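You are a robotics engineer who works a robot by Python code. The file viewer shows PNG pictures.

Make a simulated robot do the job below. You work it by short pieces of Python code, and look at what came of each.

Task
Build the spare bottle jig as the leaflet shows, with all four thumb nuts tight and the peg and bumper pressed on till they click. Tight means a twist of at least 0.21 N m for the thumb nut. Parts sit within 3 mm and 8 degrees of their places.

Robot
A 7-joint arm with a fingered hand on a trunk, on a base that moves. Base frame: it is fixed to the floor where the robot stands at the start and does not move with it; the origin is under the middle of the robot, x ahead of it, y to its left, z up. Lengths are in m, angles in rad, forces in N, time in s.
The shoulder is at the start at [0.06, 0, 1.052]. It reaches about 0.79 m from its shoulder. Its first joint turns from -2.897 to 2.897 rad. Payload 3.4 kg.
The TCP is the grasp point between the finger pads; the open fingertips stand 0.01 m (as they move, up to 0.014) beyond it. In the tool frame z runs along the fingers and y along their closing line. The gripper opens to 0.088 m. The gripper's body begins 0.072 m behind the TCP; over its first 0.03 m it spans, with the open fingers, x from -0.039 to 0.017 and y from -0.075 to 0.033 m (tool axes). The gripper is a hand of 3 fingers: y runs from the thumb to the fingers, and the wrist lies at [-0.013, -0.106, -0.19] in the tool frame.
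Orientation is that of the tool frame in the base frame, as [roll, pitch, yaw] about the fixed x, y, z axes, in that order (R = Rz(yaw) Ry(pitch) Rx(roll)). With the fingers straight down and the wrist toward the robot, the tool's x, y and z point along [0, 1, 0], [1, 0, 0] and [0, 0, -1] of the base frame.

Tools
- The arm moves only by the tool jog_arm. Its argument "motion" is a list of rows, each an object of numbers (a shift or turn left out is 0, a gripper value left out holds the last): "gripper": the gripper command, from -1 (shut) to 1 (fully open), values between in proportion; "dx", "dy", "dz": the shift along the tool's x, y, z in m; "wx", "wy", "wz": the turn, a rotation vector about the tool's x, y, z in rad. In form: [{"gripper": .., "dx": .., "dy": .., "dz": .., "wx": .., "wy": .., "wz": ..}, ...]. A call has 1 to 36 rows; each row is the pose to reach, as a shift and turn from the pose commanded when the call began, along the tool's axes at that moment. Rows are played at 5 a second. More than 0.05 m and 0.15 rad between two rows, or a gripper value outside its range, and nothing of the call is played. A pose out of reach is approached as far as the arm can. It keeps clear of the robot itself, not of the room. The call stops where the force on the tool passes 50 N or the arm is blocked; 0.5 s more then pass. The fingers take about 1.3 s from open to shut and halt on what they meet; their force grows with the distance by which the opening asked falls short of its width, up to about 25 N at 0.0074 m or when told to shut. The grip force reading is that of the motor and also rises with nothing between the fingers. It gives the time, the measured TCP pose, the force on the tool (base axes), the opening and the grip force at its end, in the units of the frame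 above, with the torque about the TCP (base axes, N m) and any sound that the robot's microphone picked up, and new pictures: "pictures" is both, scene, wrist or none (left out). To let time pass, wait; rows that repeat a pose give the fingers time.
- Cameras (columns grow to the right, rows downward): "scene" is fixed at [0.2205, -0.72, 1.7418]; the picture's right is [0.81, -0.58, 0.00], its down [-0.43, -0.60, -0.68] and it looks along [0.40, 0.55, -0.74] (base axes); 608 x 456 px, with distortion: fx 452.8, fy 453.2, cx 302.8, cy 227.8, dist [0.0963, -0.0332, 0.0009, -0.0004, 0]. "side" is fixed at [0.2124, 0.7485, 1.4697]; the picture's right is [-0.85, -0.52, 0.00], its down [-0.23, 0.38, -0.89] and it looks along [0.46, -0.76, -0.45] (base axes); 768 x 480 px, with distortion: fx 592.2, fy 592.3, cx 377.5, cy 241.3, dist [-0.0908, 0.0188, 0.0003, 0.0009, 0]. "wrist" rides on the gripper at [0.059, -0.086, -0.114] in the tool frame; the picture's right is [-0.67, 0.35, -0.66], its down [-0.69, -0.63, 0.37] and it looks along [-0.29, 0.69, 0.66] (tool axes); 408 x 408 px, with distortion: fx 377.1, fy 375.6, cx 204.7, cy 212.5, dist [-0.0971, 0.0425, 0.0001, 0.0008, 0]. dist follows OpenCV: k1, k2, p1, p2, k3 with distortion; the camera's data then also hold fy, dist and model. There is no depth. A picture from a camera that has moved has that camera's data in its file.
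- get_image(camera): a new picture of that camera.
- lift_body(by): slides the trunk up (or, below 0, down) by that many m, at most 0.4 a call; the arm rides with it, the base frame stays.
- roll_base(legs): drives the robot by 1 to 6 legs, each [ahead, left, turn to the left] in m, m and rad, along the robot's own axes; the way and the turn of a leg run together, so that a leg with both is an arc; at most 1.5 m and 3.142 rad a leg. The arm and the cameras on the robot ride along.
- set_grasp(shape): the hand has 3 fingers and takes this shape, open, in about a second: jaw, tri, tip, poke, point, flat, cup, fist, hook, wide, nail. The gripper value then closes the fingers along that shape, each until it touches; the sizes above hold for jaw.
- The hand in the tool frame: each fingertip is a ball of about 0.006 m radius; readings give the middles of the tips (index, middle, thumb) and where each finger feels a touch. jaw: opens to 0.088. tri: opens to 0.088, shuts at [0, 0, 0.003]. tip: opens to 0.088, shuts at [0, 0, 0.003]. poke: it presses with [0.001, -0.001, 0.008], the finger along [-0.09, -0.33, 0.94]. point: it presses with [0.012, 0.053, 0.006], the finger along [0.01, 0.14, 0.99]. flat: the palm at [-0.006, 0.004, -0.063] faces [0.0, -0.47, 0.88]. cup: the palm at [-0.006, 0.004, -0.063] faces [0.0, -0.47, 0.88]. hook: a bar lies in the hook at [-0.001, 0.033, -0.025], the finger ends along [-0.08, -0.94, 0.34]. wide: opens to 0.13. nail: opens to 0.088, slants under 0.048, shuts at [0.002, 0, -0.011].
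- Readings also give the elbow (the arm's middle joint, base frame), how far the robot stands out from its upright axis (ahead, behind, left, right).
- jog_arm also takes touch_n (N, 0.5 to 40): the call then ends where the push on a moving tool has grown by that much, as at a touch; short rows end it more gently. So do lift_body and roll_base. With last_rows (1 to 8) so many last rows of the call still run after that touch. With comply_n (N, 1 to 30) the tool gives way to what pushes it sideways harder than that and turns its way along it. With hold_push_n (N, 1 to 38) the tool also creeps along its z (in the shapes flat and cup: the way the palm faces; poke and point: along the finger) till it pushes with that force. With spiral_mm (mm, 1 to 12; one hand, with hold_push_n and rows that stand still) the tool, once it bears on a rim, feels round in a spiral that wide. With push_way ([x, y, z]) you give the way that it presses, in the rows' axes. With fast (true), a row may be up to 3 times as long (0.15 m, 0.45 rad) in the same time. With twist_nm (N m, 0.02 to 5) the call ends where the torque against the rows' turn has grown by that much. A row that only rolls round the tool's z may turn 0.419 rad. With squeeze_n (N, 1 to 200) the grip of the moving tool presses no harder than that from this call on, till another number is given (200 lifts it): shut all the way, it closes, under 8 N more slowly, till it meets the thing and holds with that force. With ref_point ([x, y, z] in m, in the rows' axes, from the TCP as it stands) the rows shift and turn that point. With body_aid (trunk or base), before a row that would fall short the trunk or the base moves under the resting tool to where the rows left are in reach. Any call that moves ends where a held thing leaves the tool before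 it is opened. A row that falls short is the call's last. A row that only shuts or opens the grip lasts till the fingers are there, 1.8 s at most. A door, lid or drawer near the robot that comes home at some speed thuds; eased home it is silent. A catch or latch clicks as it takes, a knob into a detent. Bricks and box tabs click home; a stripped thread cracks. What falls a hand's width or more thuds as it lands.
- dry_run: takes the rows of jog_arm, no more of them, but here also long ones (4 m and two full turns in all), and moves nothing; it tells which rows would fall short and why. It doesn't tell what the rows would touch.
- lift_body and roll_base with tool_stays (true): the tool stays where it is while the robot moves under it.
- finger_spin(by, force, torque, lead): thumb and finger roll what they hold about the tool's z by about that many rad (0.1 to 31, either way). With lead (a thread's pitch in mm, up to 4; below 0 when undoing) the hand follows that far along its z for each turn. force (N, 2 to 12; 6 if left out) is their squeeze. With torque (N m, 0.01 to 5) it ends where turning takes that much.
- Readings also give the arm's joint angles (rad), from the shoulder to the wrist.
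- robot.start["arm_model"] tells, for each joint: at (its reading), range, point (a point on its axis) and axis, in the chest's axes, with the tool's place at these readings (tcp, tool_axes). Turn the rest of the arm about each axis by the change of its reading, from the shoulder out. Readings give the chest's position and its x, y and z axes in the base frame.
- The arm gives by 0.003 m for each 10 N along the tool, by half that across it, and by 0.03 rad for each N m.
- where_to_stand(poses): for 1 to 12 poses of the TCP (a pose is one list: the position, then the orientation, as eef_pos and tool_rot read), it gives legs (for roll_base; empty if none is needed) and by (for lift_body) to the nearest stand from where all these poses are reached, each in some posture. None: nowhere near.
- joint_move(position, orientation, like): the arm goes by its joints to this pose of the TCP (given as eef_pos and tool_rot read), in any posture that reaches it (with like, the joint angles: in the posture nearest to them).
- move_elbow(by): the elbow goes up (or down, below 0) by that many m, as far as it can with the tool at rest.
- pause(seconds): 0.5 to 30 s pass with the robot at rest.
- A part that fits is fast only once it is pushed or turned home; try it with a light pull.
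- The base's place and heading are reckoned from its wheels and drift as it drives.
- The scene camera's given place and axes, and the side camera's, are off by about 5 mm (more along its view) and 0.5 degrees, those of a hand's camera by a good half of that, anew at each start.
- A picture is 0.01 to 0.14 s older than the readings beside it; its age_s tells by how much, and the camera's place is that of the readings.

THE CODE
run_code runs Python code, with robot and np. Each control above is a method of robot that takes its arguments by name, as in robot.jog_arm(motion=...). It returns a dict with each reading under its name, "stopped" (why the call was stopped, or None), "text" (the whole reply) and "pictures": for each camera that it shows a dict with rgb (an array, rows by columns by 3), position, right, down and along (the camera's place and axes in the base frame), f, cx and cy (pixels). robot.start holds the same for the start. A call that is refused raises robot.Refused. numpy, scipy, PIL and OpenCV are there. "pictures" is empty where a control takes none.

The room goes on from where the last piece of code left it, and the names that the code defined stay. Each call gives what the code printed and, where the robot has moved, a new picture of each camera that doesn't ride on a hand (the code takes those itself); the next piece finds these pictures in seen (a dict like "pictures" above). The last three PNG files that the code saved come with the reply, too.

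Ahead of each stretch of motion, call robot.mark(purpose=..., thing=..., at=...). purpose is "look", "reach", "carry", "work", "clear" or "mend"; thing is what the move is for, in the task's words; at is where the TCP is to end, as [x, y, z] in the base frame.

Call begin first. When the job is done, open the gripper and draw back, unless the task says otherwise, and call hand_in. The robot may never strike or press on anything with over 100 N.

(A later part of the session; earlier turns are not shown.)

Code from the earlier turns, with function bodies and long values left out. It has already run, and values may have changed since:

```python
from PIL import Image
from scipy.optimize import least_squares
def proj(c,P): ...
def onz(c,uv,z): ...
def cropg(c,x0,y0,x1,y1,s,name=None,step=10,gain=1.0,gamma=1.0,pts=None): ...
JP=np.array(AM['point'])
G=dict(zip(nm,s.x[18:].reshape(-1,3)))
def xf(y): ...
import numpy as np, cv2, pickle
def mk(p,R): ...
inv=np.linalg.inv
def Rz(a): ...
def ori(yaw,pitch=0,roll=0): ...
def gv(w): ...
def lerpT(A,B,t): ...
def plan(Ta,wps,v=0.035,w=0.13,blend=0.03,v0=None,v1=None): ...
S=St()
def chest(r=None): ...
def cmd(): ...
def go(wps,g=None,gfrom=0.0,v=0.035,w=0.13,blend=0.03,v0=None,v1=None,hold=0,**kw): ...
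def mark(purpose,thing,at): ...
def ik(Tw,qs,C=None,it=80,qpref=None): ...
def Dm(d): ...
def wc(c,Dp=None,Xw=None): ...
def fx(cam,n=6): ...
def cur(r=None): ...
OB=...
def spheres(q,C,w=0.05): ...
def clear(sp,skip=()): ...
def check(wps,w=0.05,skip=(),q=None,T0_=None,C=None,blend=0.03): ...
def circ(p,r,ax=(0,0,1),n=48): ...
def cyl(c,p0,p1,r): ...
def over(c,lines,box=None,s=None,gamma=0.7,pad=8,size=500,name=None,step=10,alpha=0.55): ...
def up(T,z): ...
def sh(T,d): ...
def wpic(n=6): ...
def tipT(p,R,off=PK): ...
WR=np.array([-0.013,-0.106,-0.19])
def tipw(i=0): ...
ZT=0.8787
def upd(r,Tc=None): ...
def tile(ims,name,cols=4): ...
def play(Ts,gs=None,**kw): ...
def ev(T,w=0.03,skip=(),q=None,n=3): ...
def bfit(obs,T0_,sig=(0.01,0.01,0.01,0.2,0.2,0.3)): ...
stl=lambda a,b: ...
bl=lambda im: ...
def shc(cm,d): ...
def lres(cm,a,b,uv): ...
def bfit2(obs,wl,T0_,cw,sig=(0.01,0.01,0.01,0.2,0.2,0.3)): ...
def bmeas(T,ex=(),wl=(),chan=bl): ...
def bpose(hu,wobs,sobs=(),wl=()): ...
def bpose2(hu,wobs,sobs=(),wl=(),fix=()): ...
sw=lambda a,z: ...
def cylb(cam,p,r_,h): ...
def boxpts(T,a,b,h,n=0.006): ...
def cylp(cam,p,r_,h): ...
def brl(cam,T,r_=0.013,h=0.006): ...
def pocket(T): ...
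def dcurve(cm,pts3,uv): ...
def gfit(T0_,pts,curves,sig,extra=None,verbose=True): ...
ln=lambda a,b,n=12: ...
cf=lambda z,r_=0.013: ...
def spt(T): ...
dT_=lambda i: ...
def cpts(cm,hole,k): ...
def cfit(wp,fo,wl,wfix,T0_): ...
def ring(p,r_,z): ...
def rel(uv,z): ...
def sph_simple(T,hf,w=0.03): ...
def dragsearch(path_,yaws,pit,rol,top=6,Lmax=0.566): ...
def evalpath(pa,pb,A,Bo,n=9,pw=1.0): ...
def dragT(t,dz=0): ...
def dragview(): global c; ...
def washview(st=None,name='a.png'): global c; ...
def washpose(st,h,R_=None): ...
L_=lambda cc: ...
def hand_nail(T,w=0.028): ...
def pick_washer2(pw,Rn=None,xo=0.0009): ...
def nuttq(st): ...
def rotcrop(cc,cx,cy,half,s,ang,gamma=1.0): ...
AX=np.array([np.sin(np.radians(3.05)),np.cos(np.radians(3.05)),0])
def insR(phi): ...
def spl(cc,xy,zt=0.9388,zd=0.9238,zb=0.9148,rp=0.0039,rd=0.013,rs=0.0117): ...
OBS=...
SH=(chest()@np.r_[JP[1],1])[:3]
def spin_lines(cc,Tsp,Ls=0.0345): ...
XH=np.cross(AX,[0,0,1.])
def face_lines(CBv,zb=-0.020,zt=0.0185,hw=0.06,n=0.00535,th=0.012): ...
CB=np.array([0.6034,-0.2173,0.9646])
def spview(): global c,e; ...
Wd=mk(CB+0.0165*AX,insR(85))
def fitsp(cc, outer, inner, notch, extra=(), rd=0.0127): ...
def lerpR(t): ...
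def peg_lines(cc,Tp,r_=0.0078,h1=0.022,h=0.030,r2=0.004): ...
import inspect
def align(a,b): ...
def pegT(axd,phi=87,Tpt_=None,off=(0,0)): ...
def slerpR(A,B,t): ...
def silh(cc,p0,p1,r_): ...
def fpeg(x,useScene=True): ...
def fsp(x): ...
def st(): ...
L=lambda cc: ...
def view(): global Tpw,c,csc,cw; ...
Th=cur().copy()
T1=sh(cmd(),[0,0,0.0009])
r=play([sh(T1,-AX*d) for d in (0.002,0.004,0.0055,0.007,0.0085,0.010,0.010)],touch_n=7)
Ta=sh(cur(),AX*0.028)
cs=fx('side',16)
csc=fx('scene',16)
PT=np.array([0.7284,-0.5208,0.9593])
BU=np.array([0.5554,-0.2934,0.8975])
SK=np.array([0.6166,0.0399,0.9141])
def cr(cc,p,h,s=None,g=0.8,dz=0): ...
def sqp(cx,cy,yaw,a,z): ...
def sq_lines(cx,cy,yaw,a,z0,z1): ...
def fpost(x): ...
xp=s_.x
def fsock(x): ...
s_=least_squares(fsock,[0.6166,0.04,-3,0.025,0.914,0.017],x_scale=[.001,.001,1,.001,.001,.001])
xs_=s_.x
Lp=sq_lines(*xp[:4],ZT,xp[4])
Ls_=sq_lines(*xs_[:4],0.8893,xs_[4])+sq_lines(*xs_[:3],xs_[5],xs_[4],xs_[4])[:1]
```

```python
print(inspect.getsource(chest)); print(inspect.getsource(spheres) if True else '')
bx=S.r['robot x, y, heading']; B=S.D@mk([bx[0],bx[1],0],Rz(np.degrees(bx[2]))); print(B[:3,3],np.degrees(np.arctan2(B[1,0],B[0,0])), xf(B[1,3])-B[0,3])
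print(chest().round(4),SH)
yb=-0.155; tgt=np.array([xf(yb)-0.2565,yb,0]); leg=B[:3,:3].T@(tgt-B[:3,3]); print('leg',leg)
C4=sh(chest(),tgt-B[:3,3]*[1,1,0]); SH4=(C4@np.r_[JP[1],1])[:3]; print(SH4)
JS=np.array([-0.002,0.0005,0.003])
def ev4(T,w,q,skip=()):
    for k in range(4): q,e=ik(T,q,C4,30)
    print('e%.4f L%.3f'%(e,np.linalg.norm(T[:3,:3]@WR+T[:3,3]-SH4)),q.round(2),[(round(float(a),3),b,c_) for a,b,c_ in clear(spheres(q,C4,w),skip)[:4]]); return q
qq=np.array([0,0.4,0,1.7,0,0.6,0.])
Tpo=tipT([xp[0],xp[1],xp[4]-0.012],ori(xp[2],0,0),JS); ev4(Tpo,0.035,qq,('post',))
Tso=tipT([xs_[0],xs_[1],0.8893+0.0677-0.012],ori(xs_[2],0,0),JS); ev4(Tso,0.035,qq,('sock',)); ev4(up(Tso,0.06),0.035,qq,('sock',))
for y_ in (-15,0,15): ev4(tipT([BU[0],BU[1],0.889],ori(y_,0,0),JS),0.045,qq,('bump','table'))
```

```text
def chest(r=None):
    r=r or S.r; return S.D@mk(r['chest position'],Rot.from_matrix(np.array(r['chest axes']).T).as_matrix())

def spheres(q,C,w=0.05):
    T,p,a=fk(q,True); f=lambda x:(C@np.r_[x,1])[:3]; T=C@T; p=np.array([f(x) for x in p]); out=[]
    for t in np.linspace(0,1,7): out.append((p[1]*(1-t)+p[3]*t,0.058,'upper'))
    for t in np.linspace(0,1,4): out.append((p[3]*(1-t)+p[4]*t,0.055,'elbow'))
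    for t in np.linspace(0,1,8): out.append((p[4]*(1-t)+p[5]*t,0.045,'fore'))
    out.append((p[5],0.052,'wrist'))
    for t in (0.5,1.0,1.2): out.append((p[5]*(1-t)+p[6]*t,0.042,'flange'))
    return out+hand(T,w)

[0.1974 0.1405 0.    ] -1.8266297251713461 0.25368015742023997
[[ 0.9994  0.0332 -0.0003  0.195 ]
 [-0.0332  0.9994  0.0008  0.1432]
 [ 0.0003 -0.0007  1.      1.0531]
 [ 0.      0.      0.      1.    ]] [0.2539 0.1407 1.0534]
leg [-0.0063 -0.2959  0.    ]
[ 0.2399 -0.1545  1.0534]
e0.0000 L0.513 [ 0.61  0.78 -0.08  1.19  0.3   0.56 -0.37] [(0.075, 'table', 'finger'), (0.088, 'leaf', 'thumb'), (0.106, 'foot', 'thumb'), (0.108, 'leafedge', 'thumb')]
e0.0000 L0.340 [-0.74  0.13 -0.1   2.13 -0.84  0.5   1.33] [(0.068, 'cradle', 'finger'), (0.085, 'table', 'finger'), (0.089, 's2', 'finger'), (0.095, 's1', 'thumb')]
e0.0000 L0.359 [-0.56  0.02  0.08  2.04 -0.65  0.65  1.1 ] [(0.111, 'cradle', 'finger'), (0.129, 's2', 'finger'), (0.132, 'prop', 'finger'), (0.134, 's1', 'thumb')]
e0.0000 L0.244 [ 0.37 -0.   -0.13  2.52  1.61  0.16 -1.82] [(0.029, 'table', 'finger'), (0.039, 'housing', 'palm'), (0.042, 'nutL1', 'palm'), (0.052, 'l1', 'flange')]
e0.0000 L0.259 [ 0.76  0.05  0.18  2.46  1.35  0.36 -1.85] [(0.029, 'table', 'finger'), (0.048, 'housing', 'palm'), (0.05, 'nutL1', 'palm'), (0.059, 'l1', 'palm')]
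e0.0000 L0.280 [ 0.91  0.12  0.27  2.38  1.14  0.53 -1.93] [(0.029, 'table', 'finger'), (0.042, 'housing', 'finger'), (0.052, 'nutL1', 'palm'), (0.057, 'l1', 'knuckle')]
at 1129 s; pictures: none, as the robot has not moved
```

```python
yb=-0.155; tgt=np.array([xf(yb)-0.2565-0.03,yb,0]); leg=B[:3,:3].T@(tgt-B[:3,3]); print('leg',leg)
C4=sh(chest(),tgt-B[:3,3]*[1,1,0]); SH4=(C4@np.r_[JP[1],1])[:3]; print(SH4)
ev4(Tpo,0.035,qq,('post',)); ev4(up(Tpo,0.07),0.035,qq,('post',)); q5=ev4(Tso,0.035,qq,('sock',)); ev4(up(Tso,0.06),0.035,qq,('sock',))
for y_ in (-15,0,10): ev4(tipT([BU[0],BU[1],0.889],ori(y_,0,0),JS),0.045,np.array([0.4,0.2,0,2.2,0.8,0.4,-1.]),('bump','table'))
dB=tgt-B[:3,3]*[1,1,0]
Tdr=mk(np.array([0.675,-0.49,1.04])-dB,ori(-29,0,0)); print(Tdr[:3,3])
T_=cur(); R_=T_[:3,:3]
wp=[sh(cmd(),AX*0.029), sh(cmd(),AX*0.034+[0,0,0.04]), mk([0.635,-0.155,1.04],slerpR(R_,Tdr[:3,:3],0.35)), Tdr]
q_=np.array(S.r['joint angles'])
OB['pegon']=[(CB+AX*d,0.008) for d in (0.025,0.035,0.045)] if False else OB.get('pegon')
if OB['pegon'] is None: del OB['pegon']
print(type(OB['spin']),np.shape(OB['spin'][0]) if isinstance(OB['spin'],(list,tuple)) else OB['spin'].shape); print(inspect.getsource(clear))
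Ts=plan(cmd(),wp,0.03,0.13,0.012,0.008,None)
for i,T in enumerate(Ts):
    q_,e=ik(T,q_,chest(),30); print(i,T[:3,3].round(3),q_.round(2),[(round(float(a),3),b,c_) for a,b,c_ in clear(spheres(q_,chest(),0.026),())[:3]])
```

```text
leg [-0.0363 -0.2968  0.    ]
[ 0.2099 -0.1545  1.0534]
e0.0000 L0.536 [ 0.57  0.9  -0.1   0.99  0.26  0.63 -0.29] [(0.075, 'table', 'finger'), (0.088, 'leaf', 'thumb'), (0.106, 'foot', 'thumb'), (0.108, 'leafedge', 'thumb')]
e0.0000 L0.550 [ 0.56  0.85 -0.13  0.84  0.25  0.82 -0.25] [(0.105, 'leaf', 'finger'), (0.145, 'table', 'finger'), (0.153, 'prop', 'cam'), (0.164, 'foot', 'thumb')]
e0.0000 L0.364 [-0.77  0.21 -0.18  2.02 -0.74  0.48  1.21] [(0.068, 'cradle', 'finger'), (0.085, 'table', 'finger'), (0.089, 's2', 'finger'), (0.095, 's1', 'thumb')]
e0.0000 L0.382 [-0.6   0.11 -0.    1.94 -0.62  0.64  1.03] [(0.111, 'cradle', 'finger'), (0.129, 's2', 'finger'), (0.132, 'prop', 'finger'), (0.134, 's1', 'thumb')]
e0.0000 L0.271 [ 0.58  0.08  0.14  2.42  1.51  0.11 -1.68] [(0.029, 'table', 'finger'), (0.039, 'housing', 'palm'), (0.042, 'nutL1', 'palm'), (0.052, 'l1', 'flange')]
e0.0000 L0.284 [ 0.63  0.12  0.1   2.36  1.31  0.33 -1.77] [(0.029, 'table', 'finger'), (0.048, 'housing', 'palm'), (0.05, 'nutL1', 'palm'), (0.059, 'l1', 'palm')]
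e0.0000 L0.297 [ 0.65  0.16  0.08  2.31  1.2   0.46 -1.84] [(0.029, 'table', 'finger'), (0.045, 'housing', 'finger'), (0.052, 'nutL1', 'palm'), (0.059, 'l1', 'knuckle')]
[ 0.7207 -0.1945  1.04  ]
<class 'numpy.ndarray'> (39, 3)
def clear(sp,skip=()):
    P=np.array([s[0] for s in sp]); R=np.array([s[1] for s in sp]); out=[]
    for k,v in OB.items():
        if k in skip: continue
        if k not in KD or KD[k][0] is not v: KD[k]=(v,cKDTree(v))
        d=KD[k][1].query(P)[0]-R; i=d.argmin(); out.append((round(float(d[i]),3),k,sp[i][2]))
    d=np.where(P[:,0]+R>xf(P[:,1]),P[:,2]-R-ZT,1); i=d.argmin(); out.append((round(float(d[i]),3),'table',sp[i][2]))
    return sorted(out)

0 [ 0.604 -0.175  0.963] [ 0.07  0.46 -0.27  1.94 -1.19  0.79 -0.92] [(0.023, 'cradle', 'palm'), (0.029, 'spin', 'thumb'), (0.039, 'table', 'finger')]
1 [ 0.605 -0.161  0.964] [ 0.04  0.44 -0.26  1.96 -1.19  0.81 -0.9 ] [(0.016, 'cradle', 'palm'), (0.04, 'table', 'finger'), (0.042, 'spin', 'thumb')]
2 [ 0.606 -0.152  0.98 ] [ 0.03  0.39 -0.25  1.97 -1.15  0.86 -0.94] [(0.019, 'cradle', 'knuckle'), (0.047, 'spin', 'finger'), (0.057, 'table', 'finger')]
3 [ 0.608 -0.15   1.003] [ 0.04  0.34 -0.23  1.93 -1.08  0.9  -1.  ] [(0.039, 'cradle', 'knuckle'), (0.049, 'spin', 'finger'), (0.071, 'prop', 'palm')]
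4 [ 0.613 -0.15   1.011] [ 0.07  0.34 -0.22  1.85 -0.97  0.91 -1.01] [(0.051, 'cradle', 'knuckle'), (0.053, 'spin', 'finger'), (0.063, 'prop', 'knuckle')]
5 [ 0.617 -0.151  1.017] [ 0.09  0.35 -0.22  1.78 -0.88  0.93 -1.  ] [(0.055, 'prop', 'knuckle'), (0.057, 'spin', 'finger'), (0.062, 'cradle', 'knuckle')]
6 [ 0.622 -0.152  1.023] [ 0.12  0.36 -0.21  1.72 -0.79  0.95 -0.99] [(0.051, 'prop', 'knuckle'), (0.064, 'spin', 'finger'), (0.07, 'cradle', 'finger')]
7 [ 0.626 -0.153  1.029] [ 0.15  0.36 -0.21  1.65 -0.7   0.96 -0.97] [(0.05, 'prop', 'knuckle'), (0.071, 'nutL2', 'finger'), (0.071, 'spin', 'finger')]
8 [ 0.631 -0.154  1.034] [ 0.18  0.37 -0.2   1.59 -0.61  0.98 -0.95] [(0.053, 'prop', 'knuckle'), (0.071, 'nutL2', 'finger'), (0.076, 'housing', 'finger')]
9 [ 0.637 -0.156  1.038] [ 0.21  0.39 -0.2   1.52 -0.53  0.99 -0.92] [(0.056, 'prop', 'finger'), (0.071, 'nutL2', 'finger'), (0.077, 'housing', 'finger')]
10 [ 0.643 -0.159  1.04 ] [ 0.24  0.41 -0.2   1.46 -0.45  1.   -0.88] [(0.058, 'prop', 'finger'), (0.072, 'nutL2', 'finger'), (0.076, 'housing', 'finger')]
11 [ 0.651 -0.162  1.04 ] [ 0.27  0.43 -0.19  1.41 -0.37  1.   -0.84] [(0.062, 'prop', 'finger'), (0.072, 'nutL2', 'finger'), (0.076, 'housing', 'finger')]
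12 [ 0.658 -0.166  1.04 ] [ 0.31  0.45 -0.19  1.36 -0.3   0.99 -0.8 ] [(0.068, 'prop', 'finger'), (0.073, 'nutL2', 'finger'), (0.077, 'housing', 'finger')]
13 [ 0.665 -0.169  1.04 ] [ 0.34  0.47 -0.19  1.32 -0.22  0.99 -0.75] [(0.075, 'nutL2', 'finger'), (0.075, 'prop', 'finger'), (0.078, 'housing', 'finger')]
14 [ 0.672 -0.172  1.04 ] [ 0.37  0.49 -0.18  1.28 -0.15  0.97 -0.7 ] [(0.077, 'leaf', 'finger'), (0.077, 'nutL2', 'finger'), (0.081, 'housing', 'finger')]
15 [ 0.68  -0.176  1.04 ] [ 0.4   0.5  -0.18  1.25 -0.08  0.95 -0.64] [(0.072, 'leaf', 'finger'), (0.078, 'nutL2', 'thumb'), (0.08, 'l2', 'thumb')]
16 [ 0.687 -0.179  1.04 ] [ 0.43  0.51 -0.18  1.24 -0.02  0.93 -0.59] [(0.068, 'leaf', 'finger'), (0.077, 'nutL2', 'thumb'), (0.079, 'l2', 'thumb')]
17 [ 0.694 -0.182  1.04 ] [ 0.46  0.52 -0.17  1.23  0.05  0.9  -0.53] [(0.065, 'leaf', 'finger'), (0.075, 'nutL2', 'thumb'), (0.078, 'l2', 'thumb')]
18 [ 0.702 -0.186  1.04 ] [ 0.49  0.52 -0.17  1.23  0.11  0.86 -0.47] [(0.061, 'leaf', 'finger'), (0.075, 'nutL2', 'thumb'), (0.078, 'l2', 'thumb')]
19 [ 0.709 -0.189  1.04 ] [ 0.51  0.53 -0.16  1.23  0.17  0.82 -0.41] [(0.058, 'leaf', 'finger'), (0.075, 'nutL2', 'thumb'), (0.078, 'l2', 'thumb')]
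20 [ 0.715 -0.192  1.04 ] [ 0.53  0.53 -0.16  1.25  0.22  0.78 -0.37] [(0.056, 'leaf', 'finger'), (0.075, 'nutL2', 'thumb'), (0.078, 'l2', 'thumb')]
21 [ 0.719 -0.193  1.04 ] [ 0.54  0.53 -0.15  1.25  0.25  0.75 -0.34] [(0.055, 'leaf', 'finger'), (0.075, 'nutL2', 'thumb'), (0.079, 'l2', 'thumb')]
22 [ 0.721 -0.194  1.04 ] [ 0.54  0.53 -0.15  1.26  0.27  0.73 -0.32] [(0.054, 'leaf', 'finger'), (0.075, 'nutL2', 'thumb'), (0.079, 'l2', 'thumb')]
at 1129 s; pictures: none, as the robot has not moved
```

```python
pp=[circ(CB+AX*d+[0.0005,0,-0.001],r_,AX,n=16) for d,r_ in ((0.023,0.0078),(0.03,0.0078),(0.037,0.0078),(0.044,0.0078),(0.048,0.006),(0.052,0.004))]
OB['pegon']=np.concatenate(pp); OB.pop('peg',None)
Tdr=mk([0.70,-0.19,1.052],ori(-29,0,0))
wp=[sh(cmd(),AX*0.027+XH*0.008+[0,0,0.002]), sh(cmd(),AX*0.033+XH*0.014+[0,0,0.04]), mk([0.64,-0.155,1.045],slerpR(R_,Tdr[:3,:3],0.35)), Tdr]
Ts=plan(cmd(),wp,0.02,0.14,0.006,0.007,None); q_=np.array(S.r['joint angles']); Tprev=cmd()
for i,T in enumerate(Ts):
    for Tq in ([lerpT(Tprev,T,0.5),T] if i<6 else [T]):
        q_,e=ik(Tq,q_,chest(),30); print(i,Tq[:3,3].round(3),[(round(float(a),3),b,c_) for a,b,c_ in clear(spheres(q_,chest(),0.028),())[:3]])
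    Tprev=T
```

```text
0 [ 0.605 -0.18   0.963] [(0.016, 'pegon', 'thumb'), (0.026, 'cradle', 'palm'), (0.026, 'spin', 'thumb')]
0 [ 0.606 -0.177  0.963] [(0.018, 'pegon', 'thumb'), (0.025, 'cradle', 'palm'), (0.029, 'spin', 'thumb')]
1 [ 0.608 -0.171  0.964] [(0.021, 'cradle', 'palm'), (0.022, 'pegon', 'thumb'), (0.034, 'spin', 'thumb')]
1 [ 0.61  -0.165  0.964] [(0.019, 'cradle', 'palm'), (0.026, 'pegon', 'thumb'), (0.039, 'spin', 'thumb')]
2 [ 0.613 -0.16   0.969] [(0.018, 'cradle', 'knuckle'), (0.029, 'pegon', 'finger'), (0.043, 'spin', 'finger')]
2 [ 0.615 -0.155  0.974] [(0.017, 'cradle', 'knuckle'), (0.031, 'pegon', 'finger'), (0.047, 'spin', 'finger')]
3 [ 0.617 -0.154  0.984] [(0.022, 'cradle', 'knuckle'), (0.03, 'pegon', 'finger'), (0.046, 'spin', 'finger')]
3 [ 0.618 -0.152  0.993] [(0.03, 'cradle', 'knuckle'), (0.031, 'pegon', 'finger'), (0.047, 'spin', 'finger')]
4 [ 0.62  -0.152  1.   ] [(0.033, 'pegon', 'finger'), (0.037, 'cradle', 'knuckle'), (0.049, 'spin', 'finger')]
4 [ 0.622 -0.151  1.008] [(0.037, 'pegon', 'finger'), (0.045, 'cradle', 'knuckle'), (0.052, 'spin', 'finger')]
5 [ 0.624 -0.152  1.011] [(0.04, 'pegon', 'finger'), (0.05, 'cradle', 'knuckle'), (0.053, 'prop', 'knuckle')]
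5 [ 0.625 -0.152  1.015] [(0.043, 'pegon', 'finger'), (0.049, 'prop', 'knuckle'), (0.056, 'cradle', 'knuckle')]
6 [ 0.629 -0.153  1.022] [(0.045, 'prop', 'knuckle'), (0.052, 'pegon', 'finger'), (0.064, 'spin', 'finger')]
7 [ 0.632 -0.153  1.028] [(0.045, 'prop', 'knuckle'), (0.061, 'pegon', 'finger'), (0.071, 'nutL2', 'finger')]
8 [ 0.635 -0.154  1.035] [(0.05, 'prop', 'knuckle'), (0.071, 'pegon', 'finger'), (0.072, 'nutL2', 'finger')]
9 [ 0.639 -0.155  1.042] [(0.055, 'prop', 'finger'), (0.074, 'nutL2', 'finger'), (0.079, 'housing', 'finger')]
10 [ 0.643 -0.157  1.045] [(0.058, 'prop', 'finger'), (0.075, 'nutL2', 'finger'), (0.08, 'housing', 'finger')]
11 [ 0.649 -0.16   1.046] [(0.063, 'prop', 'finger'), (0.075, 'nutL2', 'finger'), (0.08, 'housing', 'finger')]
12 [ 0.654 -0.163  1.047] [(0.069, 'prop', 'finger'), (0.076, 'nutL2', 'finger'), (0.081, 'housing', 'finger')]
13 [ 0.659 -0.166  1.047] [(0.076, 'prop', 'finger'), (0.077, 'nutL2', 'finger'), (0.082, 'housing', 'finger')]
14 [ 0.665 -0.169  1.048] [(0.079, 'nutL2', 'finger'), (0.084, 'housing', 'finger'), (0.084, 'prop', 'finger')]
15 [ 0.67  -0.173  1.049] [(0.081, 'nutL2', 'finger'), (0.084, 'leaf', 'finger'), (0.087, 'housing', 'finger')]
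16 [ 0.675 -0.176  1.049] [(0.082, 'leaf', 'finger'), (0.083, 'nutL2', 'finger'), (0.086, 'l2', 'thumb')]
17 [ 0.681 -0.179  1.05 ] [(0.08, 'leaf', 'finger'), (0.083, 'nutL2', 'thumb'), (0.085, 'l2', 'thumb')]
18 [ 0.686 -0.182  1.05 ] [(0.079, 'leaf', 'finger'), (0.082, 'nutL2', 'thumb'), (0.084, 'l2', 'thumb')]
19 [ 0.691 -0.185  1.051] [(0.078, 'leaf', 'finger'), (0.081, 'nutL2', 'thumb'), (0.083, 'l2', 'thumb')]
20 [ 0.696 -0.187  1.051] [(0.078, 'leaf', 'finger'), (0.08, 'nutL2', 'thumb'), (0.082, 'l2', 'thumb')]
21 [ 0.698 -0.189  1.052] [(0.078, 'leaf', 'finger'), (0.08, 'nutL2', 'thumb'), (0.082, 'l2', 'thumb')]
22 [ 0.7   -0.19   1.052] [(0.078, 'leaf', 'finger'), (0.08, 'nutL2', 'thumb'), (0.081, 'l2', 'thumb')]
at 1129 s; pictures: none, as the robot has not moved
```

```python
mark('clear','peg',Tdr)
r=play([cmd()],[gv(0.030)]); print(r['fingertips'],r.get('touch'))
T_=cmd()
wp=[sh(T_,AX*0.028+XH*0.013+[0,0,0.002]), sh(T_,AX*0.034+XH*0.022+[0,0,0.04]), mk([0.645,-0.155,1.045],slerpR(R_,Tdr[:3,:3],0.35)), Tdr]
if not r.get('touch'):
    Ts=plan(cmd(),wp,0.02,0.14,0.006,0.007,None); r=play(Ts)
c=wpic(); cw=wc(c); cs=fx('side',12); csc=fx('scene',12)
Tpegw=mk(CB+AX*0.021,insR(90)); L=lambda cc: peg_lines(cc,Tpegw)+spin_lines(cc,Wd)
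tile([cropg(csc,280,225,320,265,15,None,step=5,gamma=0.7),over(csc,L(csc),box=[280,225,320,265],s=15,step=5),cropg(cs,435,225,475,265,15,None,step=5,gamma=0.7),over(cs,L(cs),box=[435,225,475,265],s=15,step=5)],'b.png',2)
Image.fromarray(cv2.resize(c['rgb'].astype(np.uint8),None,fx=2,fy=2,interpolation=cv2.INTER_CUBIC)).save('a.png')
```

```text
t1130.8 p [ 0.6031 -0.184   0.9636] yaw4.6 z [-0.032 -0.999 -0.01 ] F [-0.2, -0.2, -0.2] M [-0.02, 0.0, 0.01] w 0.0302 gf 0.1 q [0.09, 0.47, -0.28, 1.92, -1.19, 0.78, -0.93] stop: - {'mean force': [-0.47, 1.05, -0.09]}
   meas-cmd mm [-1.2 -0.9  0.6] deg 0.17 spread 0.5
[[0.0061, 0.021, 0.0026], [-0.0097, 0.021, 0.0031], [0.0005, -0.022, 0.0027]] None
t1136.0 p [ 0.6996 -0.1902  1.0516] yaw-29.1 z [-0.002  0.001 -1.   ] F [-0.4, 0.0, 0.1] M [-0.02, -0.04, -0.02] w 0.0303 gf 0.0 q [0.56, 0.45, -0.14, 1.34, 0.27, 0.74, -0.33] stop: - {}
   meas-cmd mm [-0.3 -0.1 -0.3] deg 0.15 spread 0.4
pic 194
at 1136 s; pictures: scene, side, b.png, a.png
```

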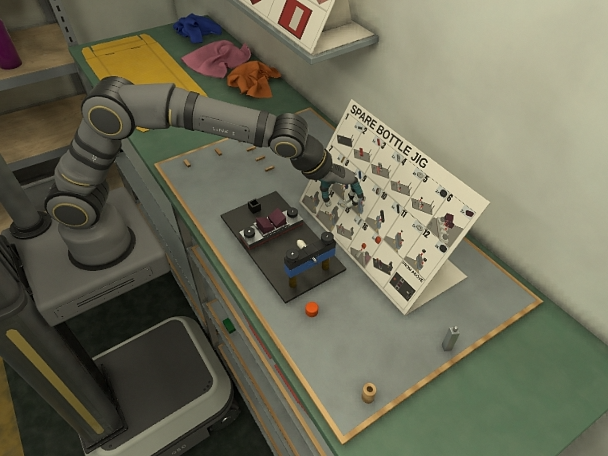

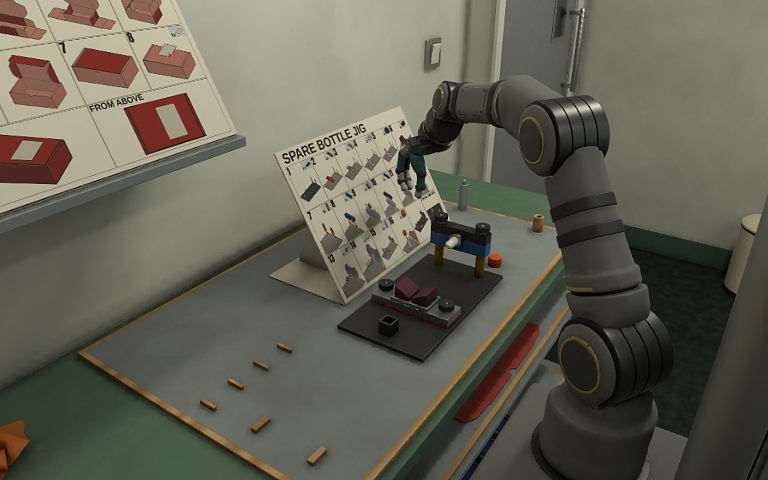

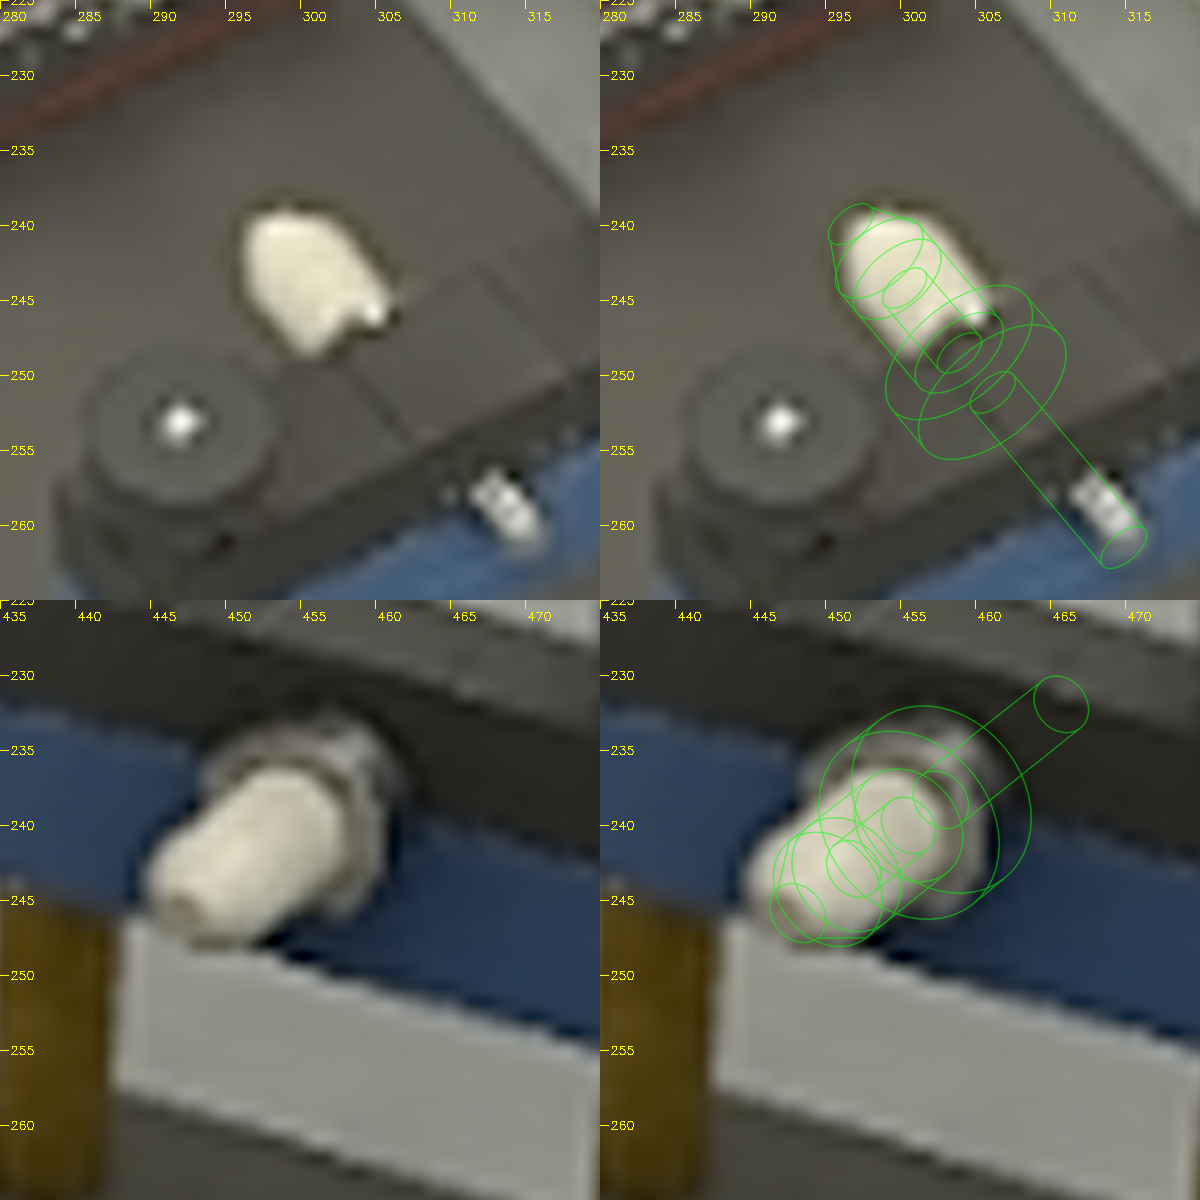

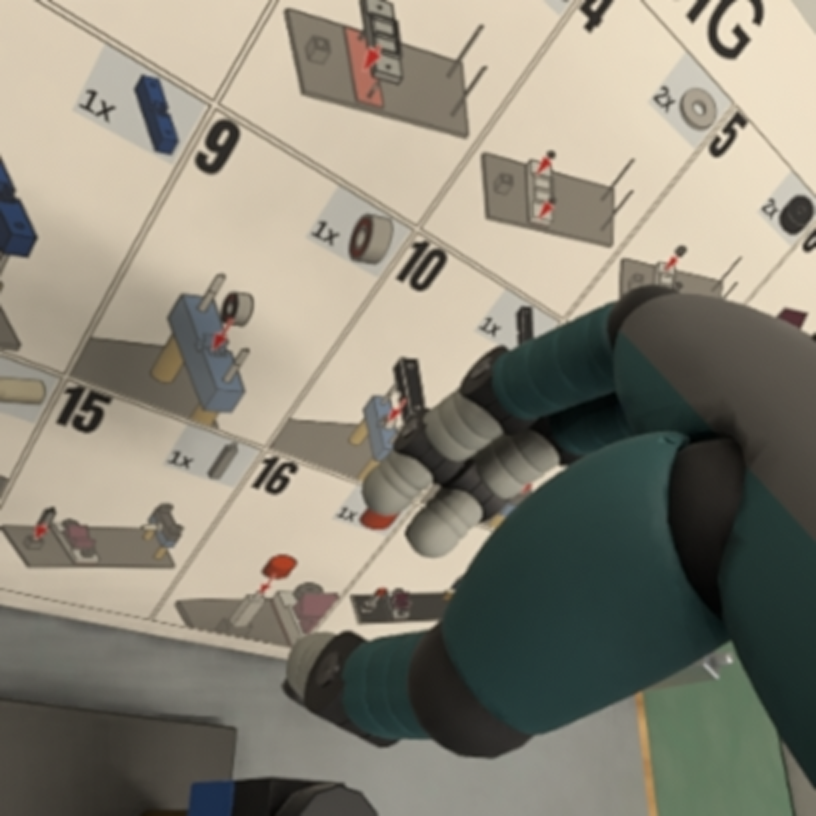

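```python
mark('reach','square post',Tpo)
r=robot.roll_base(legs=[[float(leg[0]),float(leg[1]),0.0]])
S.stand+=1; S.Dp[S.stand]=S.Dp[S.stand-1].copy(); S.off=None; upd(r); print(r['robot x, y, heading'],r['stopped'])
c=wpic(8); cw=wc(c); cs=fx('side',12); csc=fx('scene',12)
Image.fromarray(cv2.resize(c['rgb'].astype(np.uint8),None,fx=2,fy=2,interpolation=cv2.INTER_CUBIC)).save('a.png')
print({k:np.round(v,4) for k,v in G.items()} if len(G)<60 else list(G))
```

```text
t1138.0 p [ 0.6531 -0.4837  1.0526] yaw-29.4 z [-0.  0. -1.] F [0.6, 0.8, -0.6] M [-0.02, -0.02, -0.02] w 0.0303 gf 0.0 q [0.56, 0.45, -0.14, 1.34, 0.26, 0.74, -0.33] stop: - {}
   meas-cmd mm [0.9 1.5 1.3] deg 0.08 spread 0.5
[0.1467, -0.1488, -0.065] None
pic 195
['c_nl', 'c_fl', 'c_fr', 'c_nr', 's1top', 's1bot', 's2top', 's2bot', 'l1top', 'l1bot', 'l2top', 'l2bot', 'sp1', 'bump', 'sock', 'bluehole', 'leafBL', 'nutFL', 'nutNL', 'washFL', 'pegtop', 'redhole1', 'blueholeL', 'matFL', 'nutMR', 'sp2', 'bearing', 'washNR', 'spindletop', 'posttop', 'leafBR', 'leafTL', 'leafTR', 'matNR', 'washFR1', 'washFR2', 'nutFR', 'matFR', 'matNL', 'standR', 'bench1', 'bench2', 'redhole2', 'greyh1', 'greyh2', 'caph1', 'caph2', 'standL', 'wedgeL', 'benchR', 'shimC3', 'shimC4', 'shimC1', 'gc1', 'gc2', 'gc3', 'gc4', 'shimC2', 't6a', 't6b', 't14a', 't14b', 'nutA', 'washA', 'standtop']
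at 1138 s; pictures: scene, side, a.png
```

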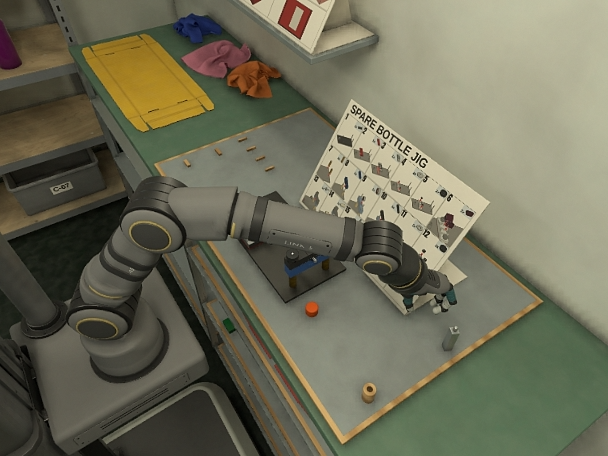

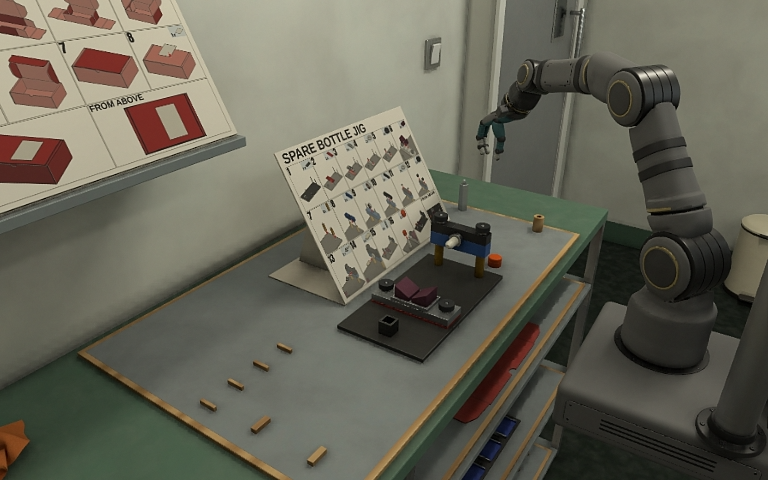

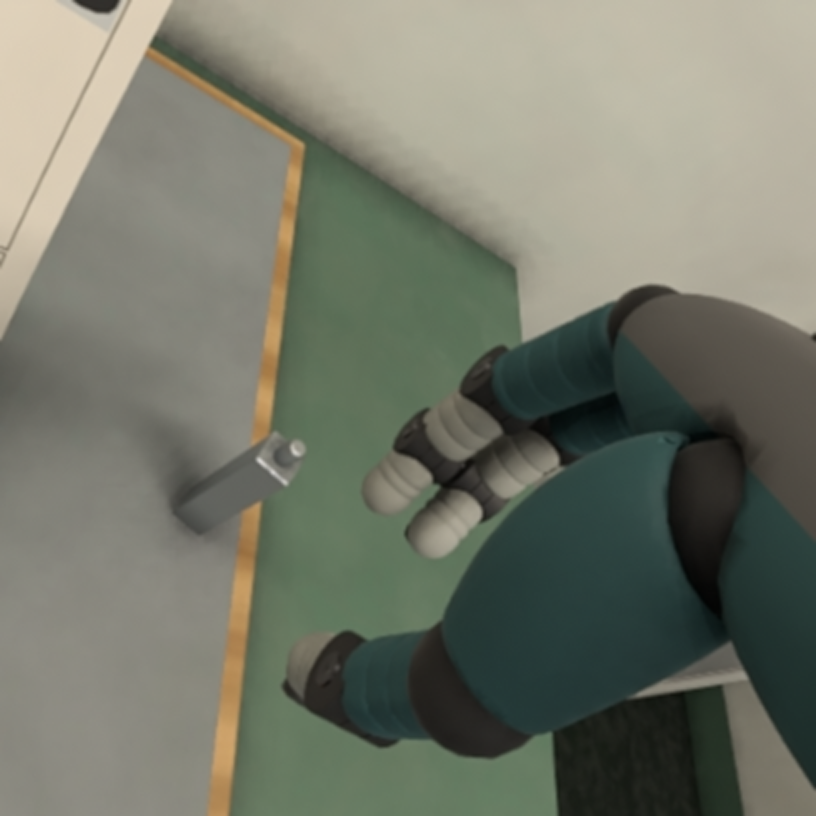

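```python
print([o for o in OBS if o[1] in('matFR','posttop')])
print(proj(cw,[G['matFR'],G['posttop']]))
Lp=sq_lines(*xp[:4],ZT,xp[4])
tile([over(cw,Lp,box=[80,205,170,275],s=10,gamma=0.8,alpha=0.4),cropg(cw,135,55,170,90,20,None,step=5)],'a.png',2)
tp=np.array([tipw(i) for i in range(3)])
def crp(cc,P,h=14):
    u=proj(cc,P); m=u.mean(0); return cropg(cc,int(m[0]-h),int(m[1]-h),int(m[0]+h),int(m[1]+h),350/h,None,step=5,gamma=0.7,pts=u)
tile([crp(csc,tp,20),crp(cs,tp,20)],'b.png',2)
```

```text
[('S', 'posttop', (455.4, 326.6), 0.4), ('D', 'posttop', (464.0, 179.2), 0.4), (1, 'posttop', (379.6, 382.8), 0.8), (171, 'posttop', array([124.3, 340.4]), 0.8)]
[[147.7963  71.4165]
 [145.6185 223.2468]]
at 1138 s; pictures: a.png, b.png
```

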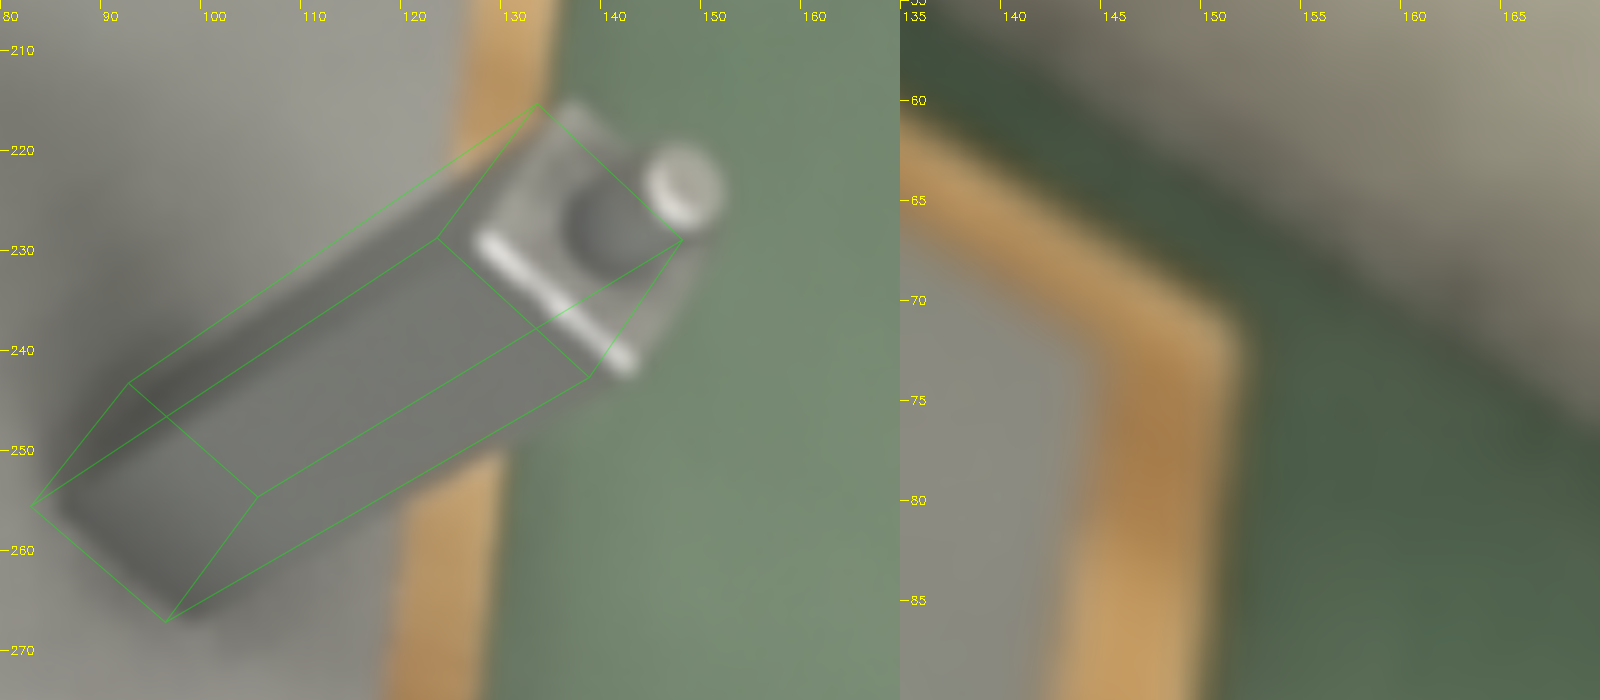

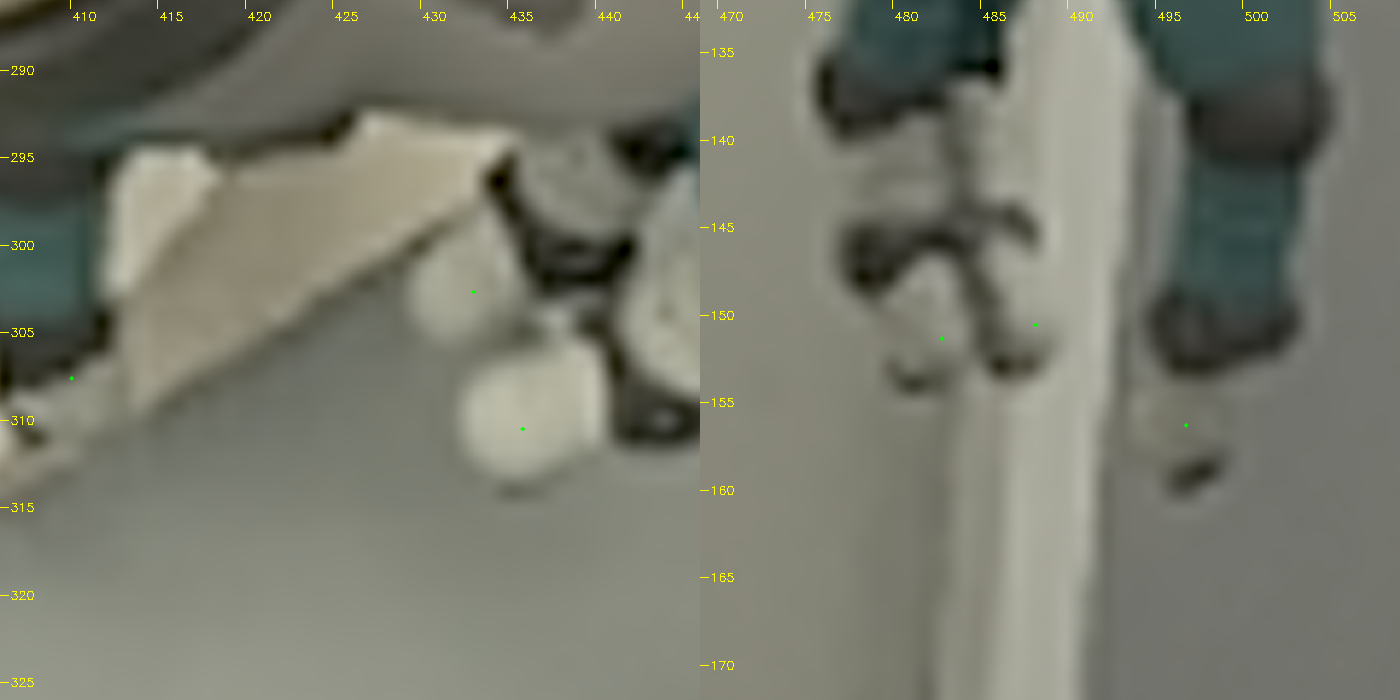

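```python
tile([cropg(csc,530,288,555,313,20,None,step=5)],'a.png',2)
Tm195=S.Tm.copy(); ft=np.array(S.r['fingertips'])
mFR=onz(csc,[543.6,300.3],ZT+0.003); print(mFR,G['matFR'])
A=sqp(*xp[:4],ZT); B_=sqp(*xp[:4],xp[4]); print(proj(cw,A),proj(cw,B_))
def fD(x):
    Dp=dict(S.Dp); Dp[4]=x; cc=wc(195,Dp); T=Dm(x)@Tm195; tp=ft@T[:3,:3].T+T[:3,3]
    r_=list((proj(cc,G['posttop'])[0]-[148.5,223.4])/0.7)
    r_+=list(((proj(cc,A[[3,0]])-[(85.3,255.3),(98.7,267.3)])/0.8).ravel())+list(((proj(cc,B_[[2,3,0]])-[(137,214.5),(127.2,228.8),(142.4,242.8)])/0.8).ravel())
    r_+=list((proj(cc,mFR)[0]-[152.3,71.2])/1.5)
    r_+=list(((proj(csc,tp[:2])-[(432.5,302.6),(435.6,310.2)])/0.5).ravel())+list(((proj(cs,tp)-[(481.8,151.0),(487.0,150.5),(496.5,156.0)])/0.6).ravel())
    return np.r_[r_,(x-S.Dp[3])/[0.008,0.008,0.015]]
s_=least_squares(fD,S.Dp[4],x_scale=0.001); print(s_.x,S.Dp[3],fD(s_.x).round(1)); print(np.sqrt(np.diag(np.linalg.inv(s_.jac.T@s_.jac))))
```

```text
[ 0.9845 -0.5666  0.8817] [ 0.9835 -0.5618  0.8783]
[[ 96.4968 267.1827]
 [105.7265 254.6543]
 [ 92.7818 243.2566]
 [ 83.0255 255.5866]] [[138.8696 242.7027]
 [148.1966 228.9494]
 [133.6817 215.2946]
 [123.6602 228.7396]]
[-0.0039  0.0127  0.029 ] [-0.0035  0.0105  0.0291] [-0.5  0.1  0.2  0.4  0.2 -0.1 -1.   1.3 -1.1  0.2 -1.3  0.1  1.1  0.3 -1.1 -1.3 -1.7 -0.9  1.4  1.   1.7  0.5  0.1  1.  -0.   0.3 -0. ]
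[0.0021 0.0007 0.0049]
at 1138 s; pictures: a.png
```

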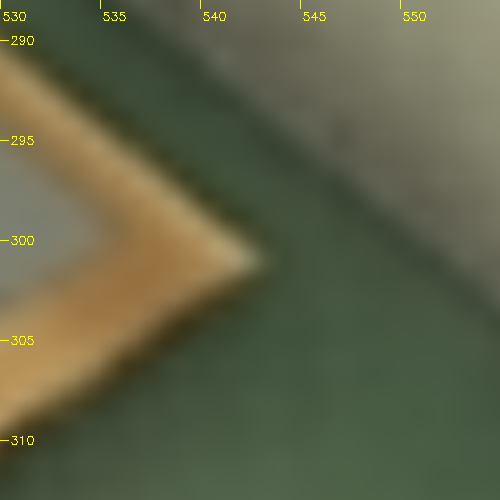

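```python
S.Dp[4]=s_.x.copy(); S.D=Dm(S.Dp[4]); SH=(chest()@np.r_[JP[1],1])[:3]; print(SH)
JS=np.array([-0.0018,0.0003,0.003])
Tpo=tipT([xp[0],xp[1],xp[4]-0.012],ori(xp[2],0,0),JS)
wp=[sh(up(Tpo,0.06),[-0.012,0.006,0]),up(Tpo,0.036)]
check(wp,w=0.032,skip=('post',))
mark('reach','square post',Tpo)
r=go(wp,v=0.03,v1=0.008,blend=0.02,hold=1)
c=wpic(8); cw=wc(c); cs=fx('side',12); csc=fx('scene',12)
Lp=sq_lines(*xp[:4],ZT,xp[4])+[circ([xp[0],xp[1],G['posttop'][2]],0.003,[0,0,1])]
tp=np.array([tipw(i) for i in range(3)])
tile([over(cw,Lp,pad=15,size=700,gamma=0.8,alpha=0.4),crp(csc,tp,20),crp(cs,tp,20)],'a.png',3)
```

```text
[ 0.2071 -0.1486  1.0537]
rows 6 ikerr 0.0000 q [ 0.56  0.9  -0.14  0.86  0.28  0.75 -0.28] [(0.096, 'leaf', 'thumb', 5), (0.111, 'table', 'finger', 5), (0.135, 'foot', 'thumb', 5), (0.136, 'leafedge', 'thumb', 5)]
t1139.9 p [ 0.7312 -0.5172  0.9733] yaw-29.4 z [-0.001  0.002 -1.   ] F [-0.7, -0.5, 0.3] M [0.0, -0.02, -0.03] w 0.0303 gf 0.0 q [0.56, 0.91, -0.13, 0.86, 0.27, 0.75, -0.27] stop: - {}
   meas-cmd mm [ 1.9  1.6 -0.1] deg 0.14 spread 0.4
pic 196
at 1140 s; pictures: scene, side, a.png
```

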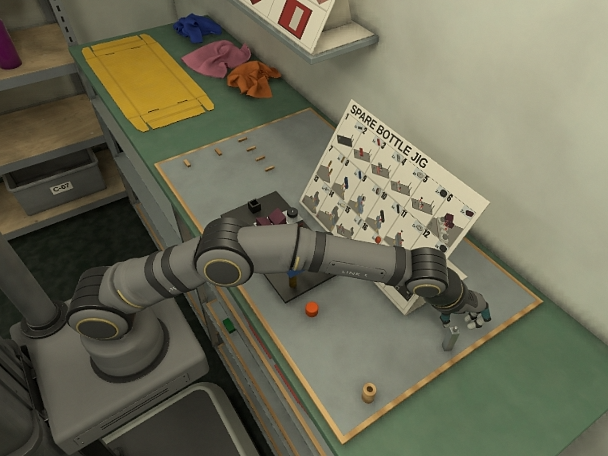

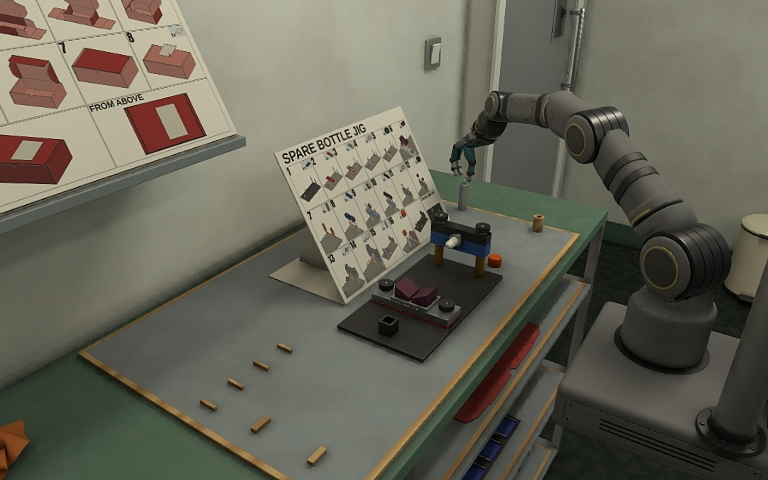

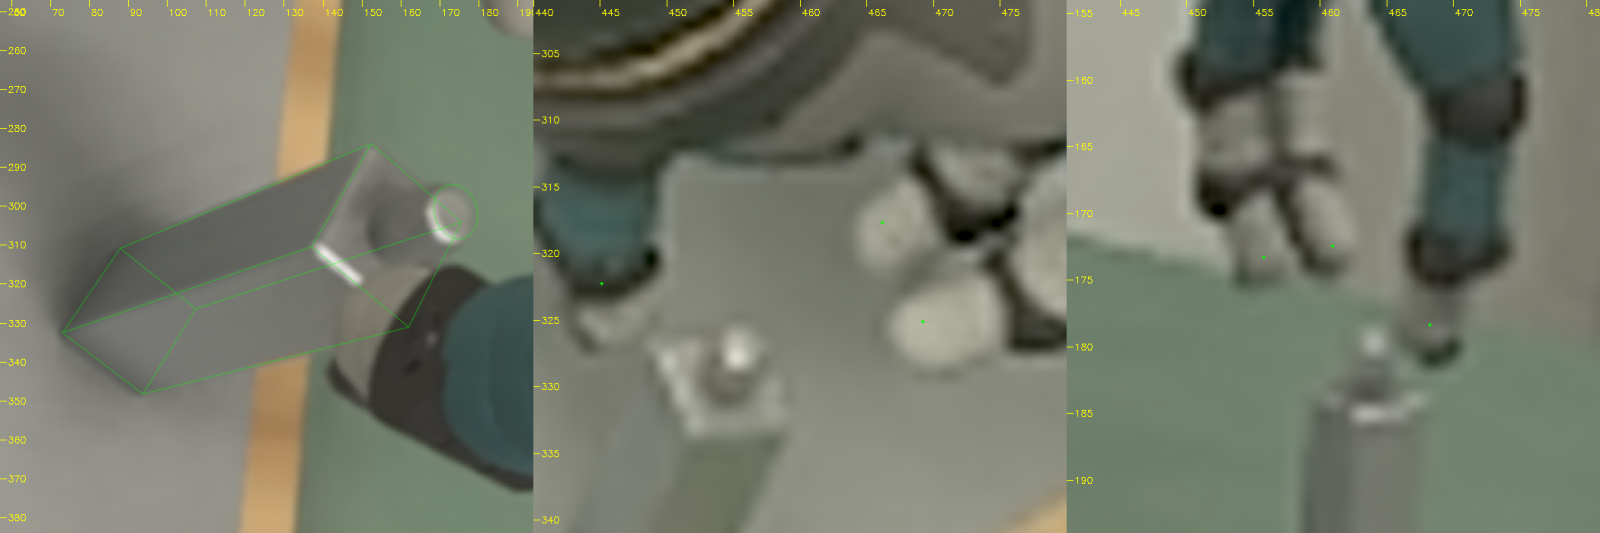

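```python
d_=(cur()-cmd())[:3,3]*[1,1,0]
r=go([sh(up(Tpo,0.02),-d_*0.9),sh(Tpo,-d_*0.9)],v=0.012,v1=0.005,blend=0.005,hold=1)
c=wpic(8); cw=wc(c)
print('post in tool',(inv(cur())@[xp[0],xp[1],xp[4]-0.012,1]).round(4))
tile([over(cw,Lp,pad=25,size=800,gamma=0.8,alpha=0.4)],'a.png',3)
```

```text
t1141.5 p [ 0.7287 -0.5199  0.9384] yaw-29.4 z [-0.001  0.001 -1.   ] F [0.4, -0.3, 1.2] M [-0.01, 0.02, 0.01] w 0.0303 gf 0.1 q [0.57, 0.93, -0.12, 0.93, 0.28, 0.66, -0.3] stop: - {}
   meas-cmd mm [1.1 0.6 1. ] deg 0.07 spread 0.4
pic 197
post in tool [-0.0007  0.0004  0.004   1.    ]
at 1142 s; pictures: scene, side, a.png
```

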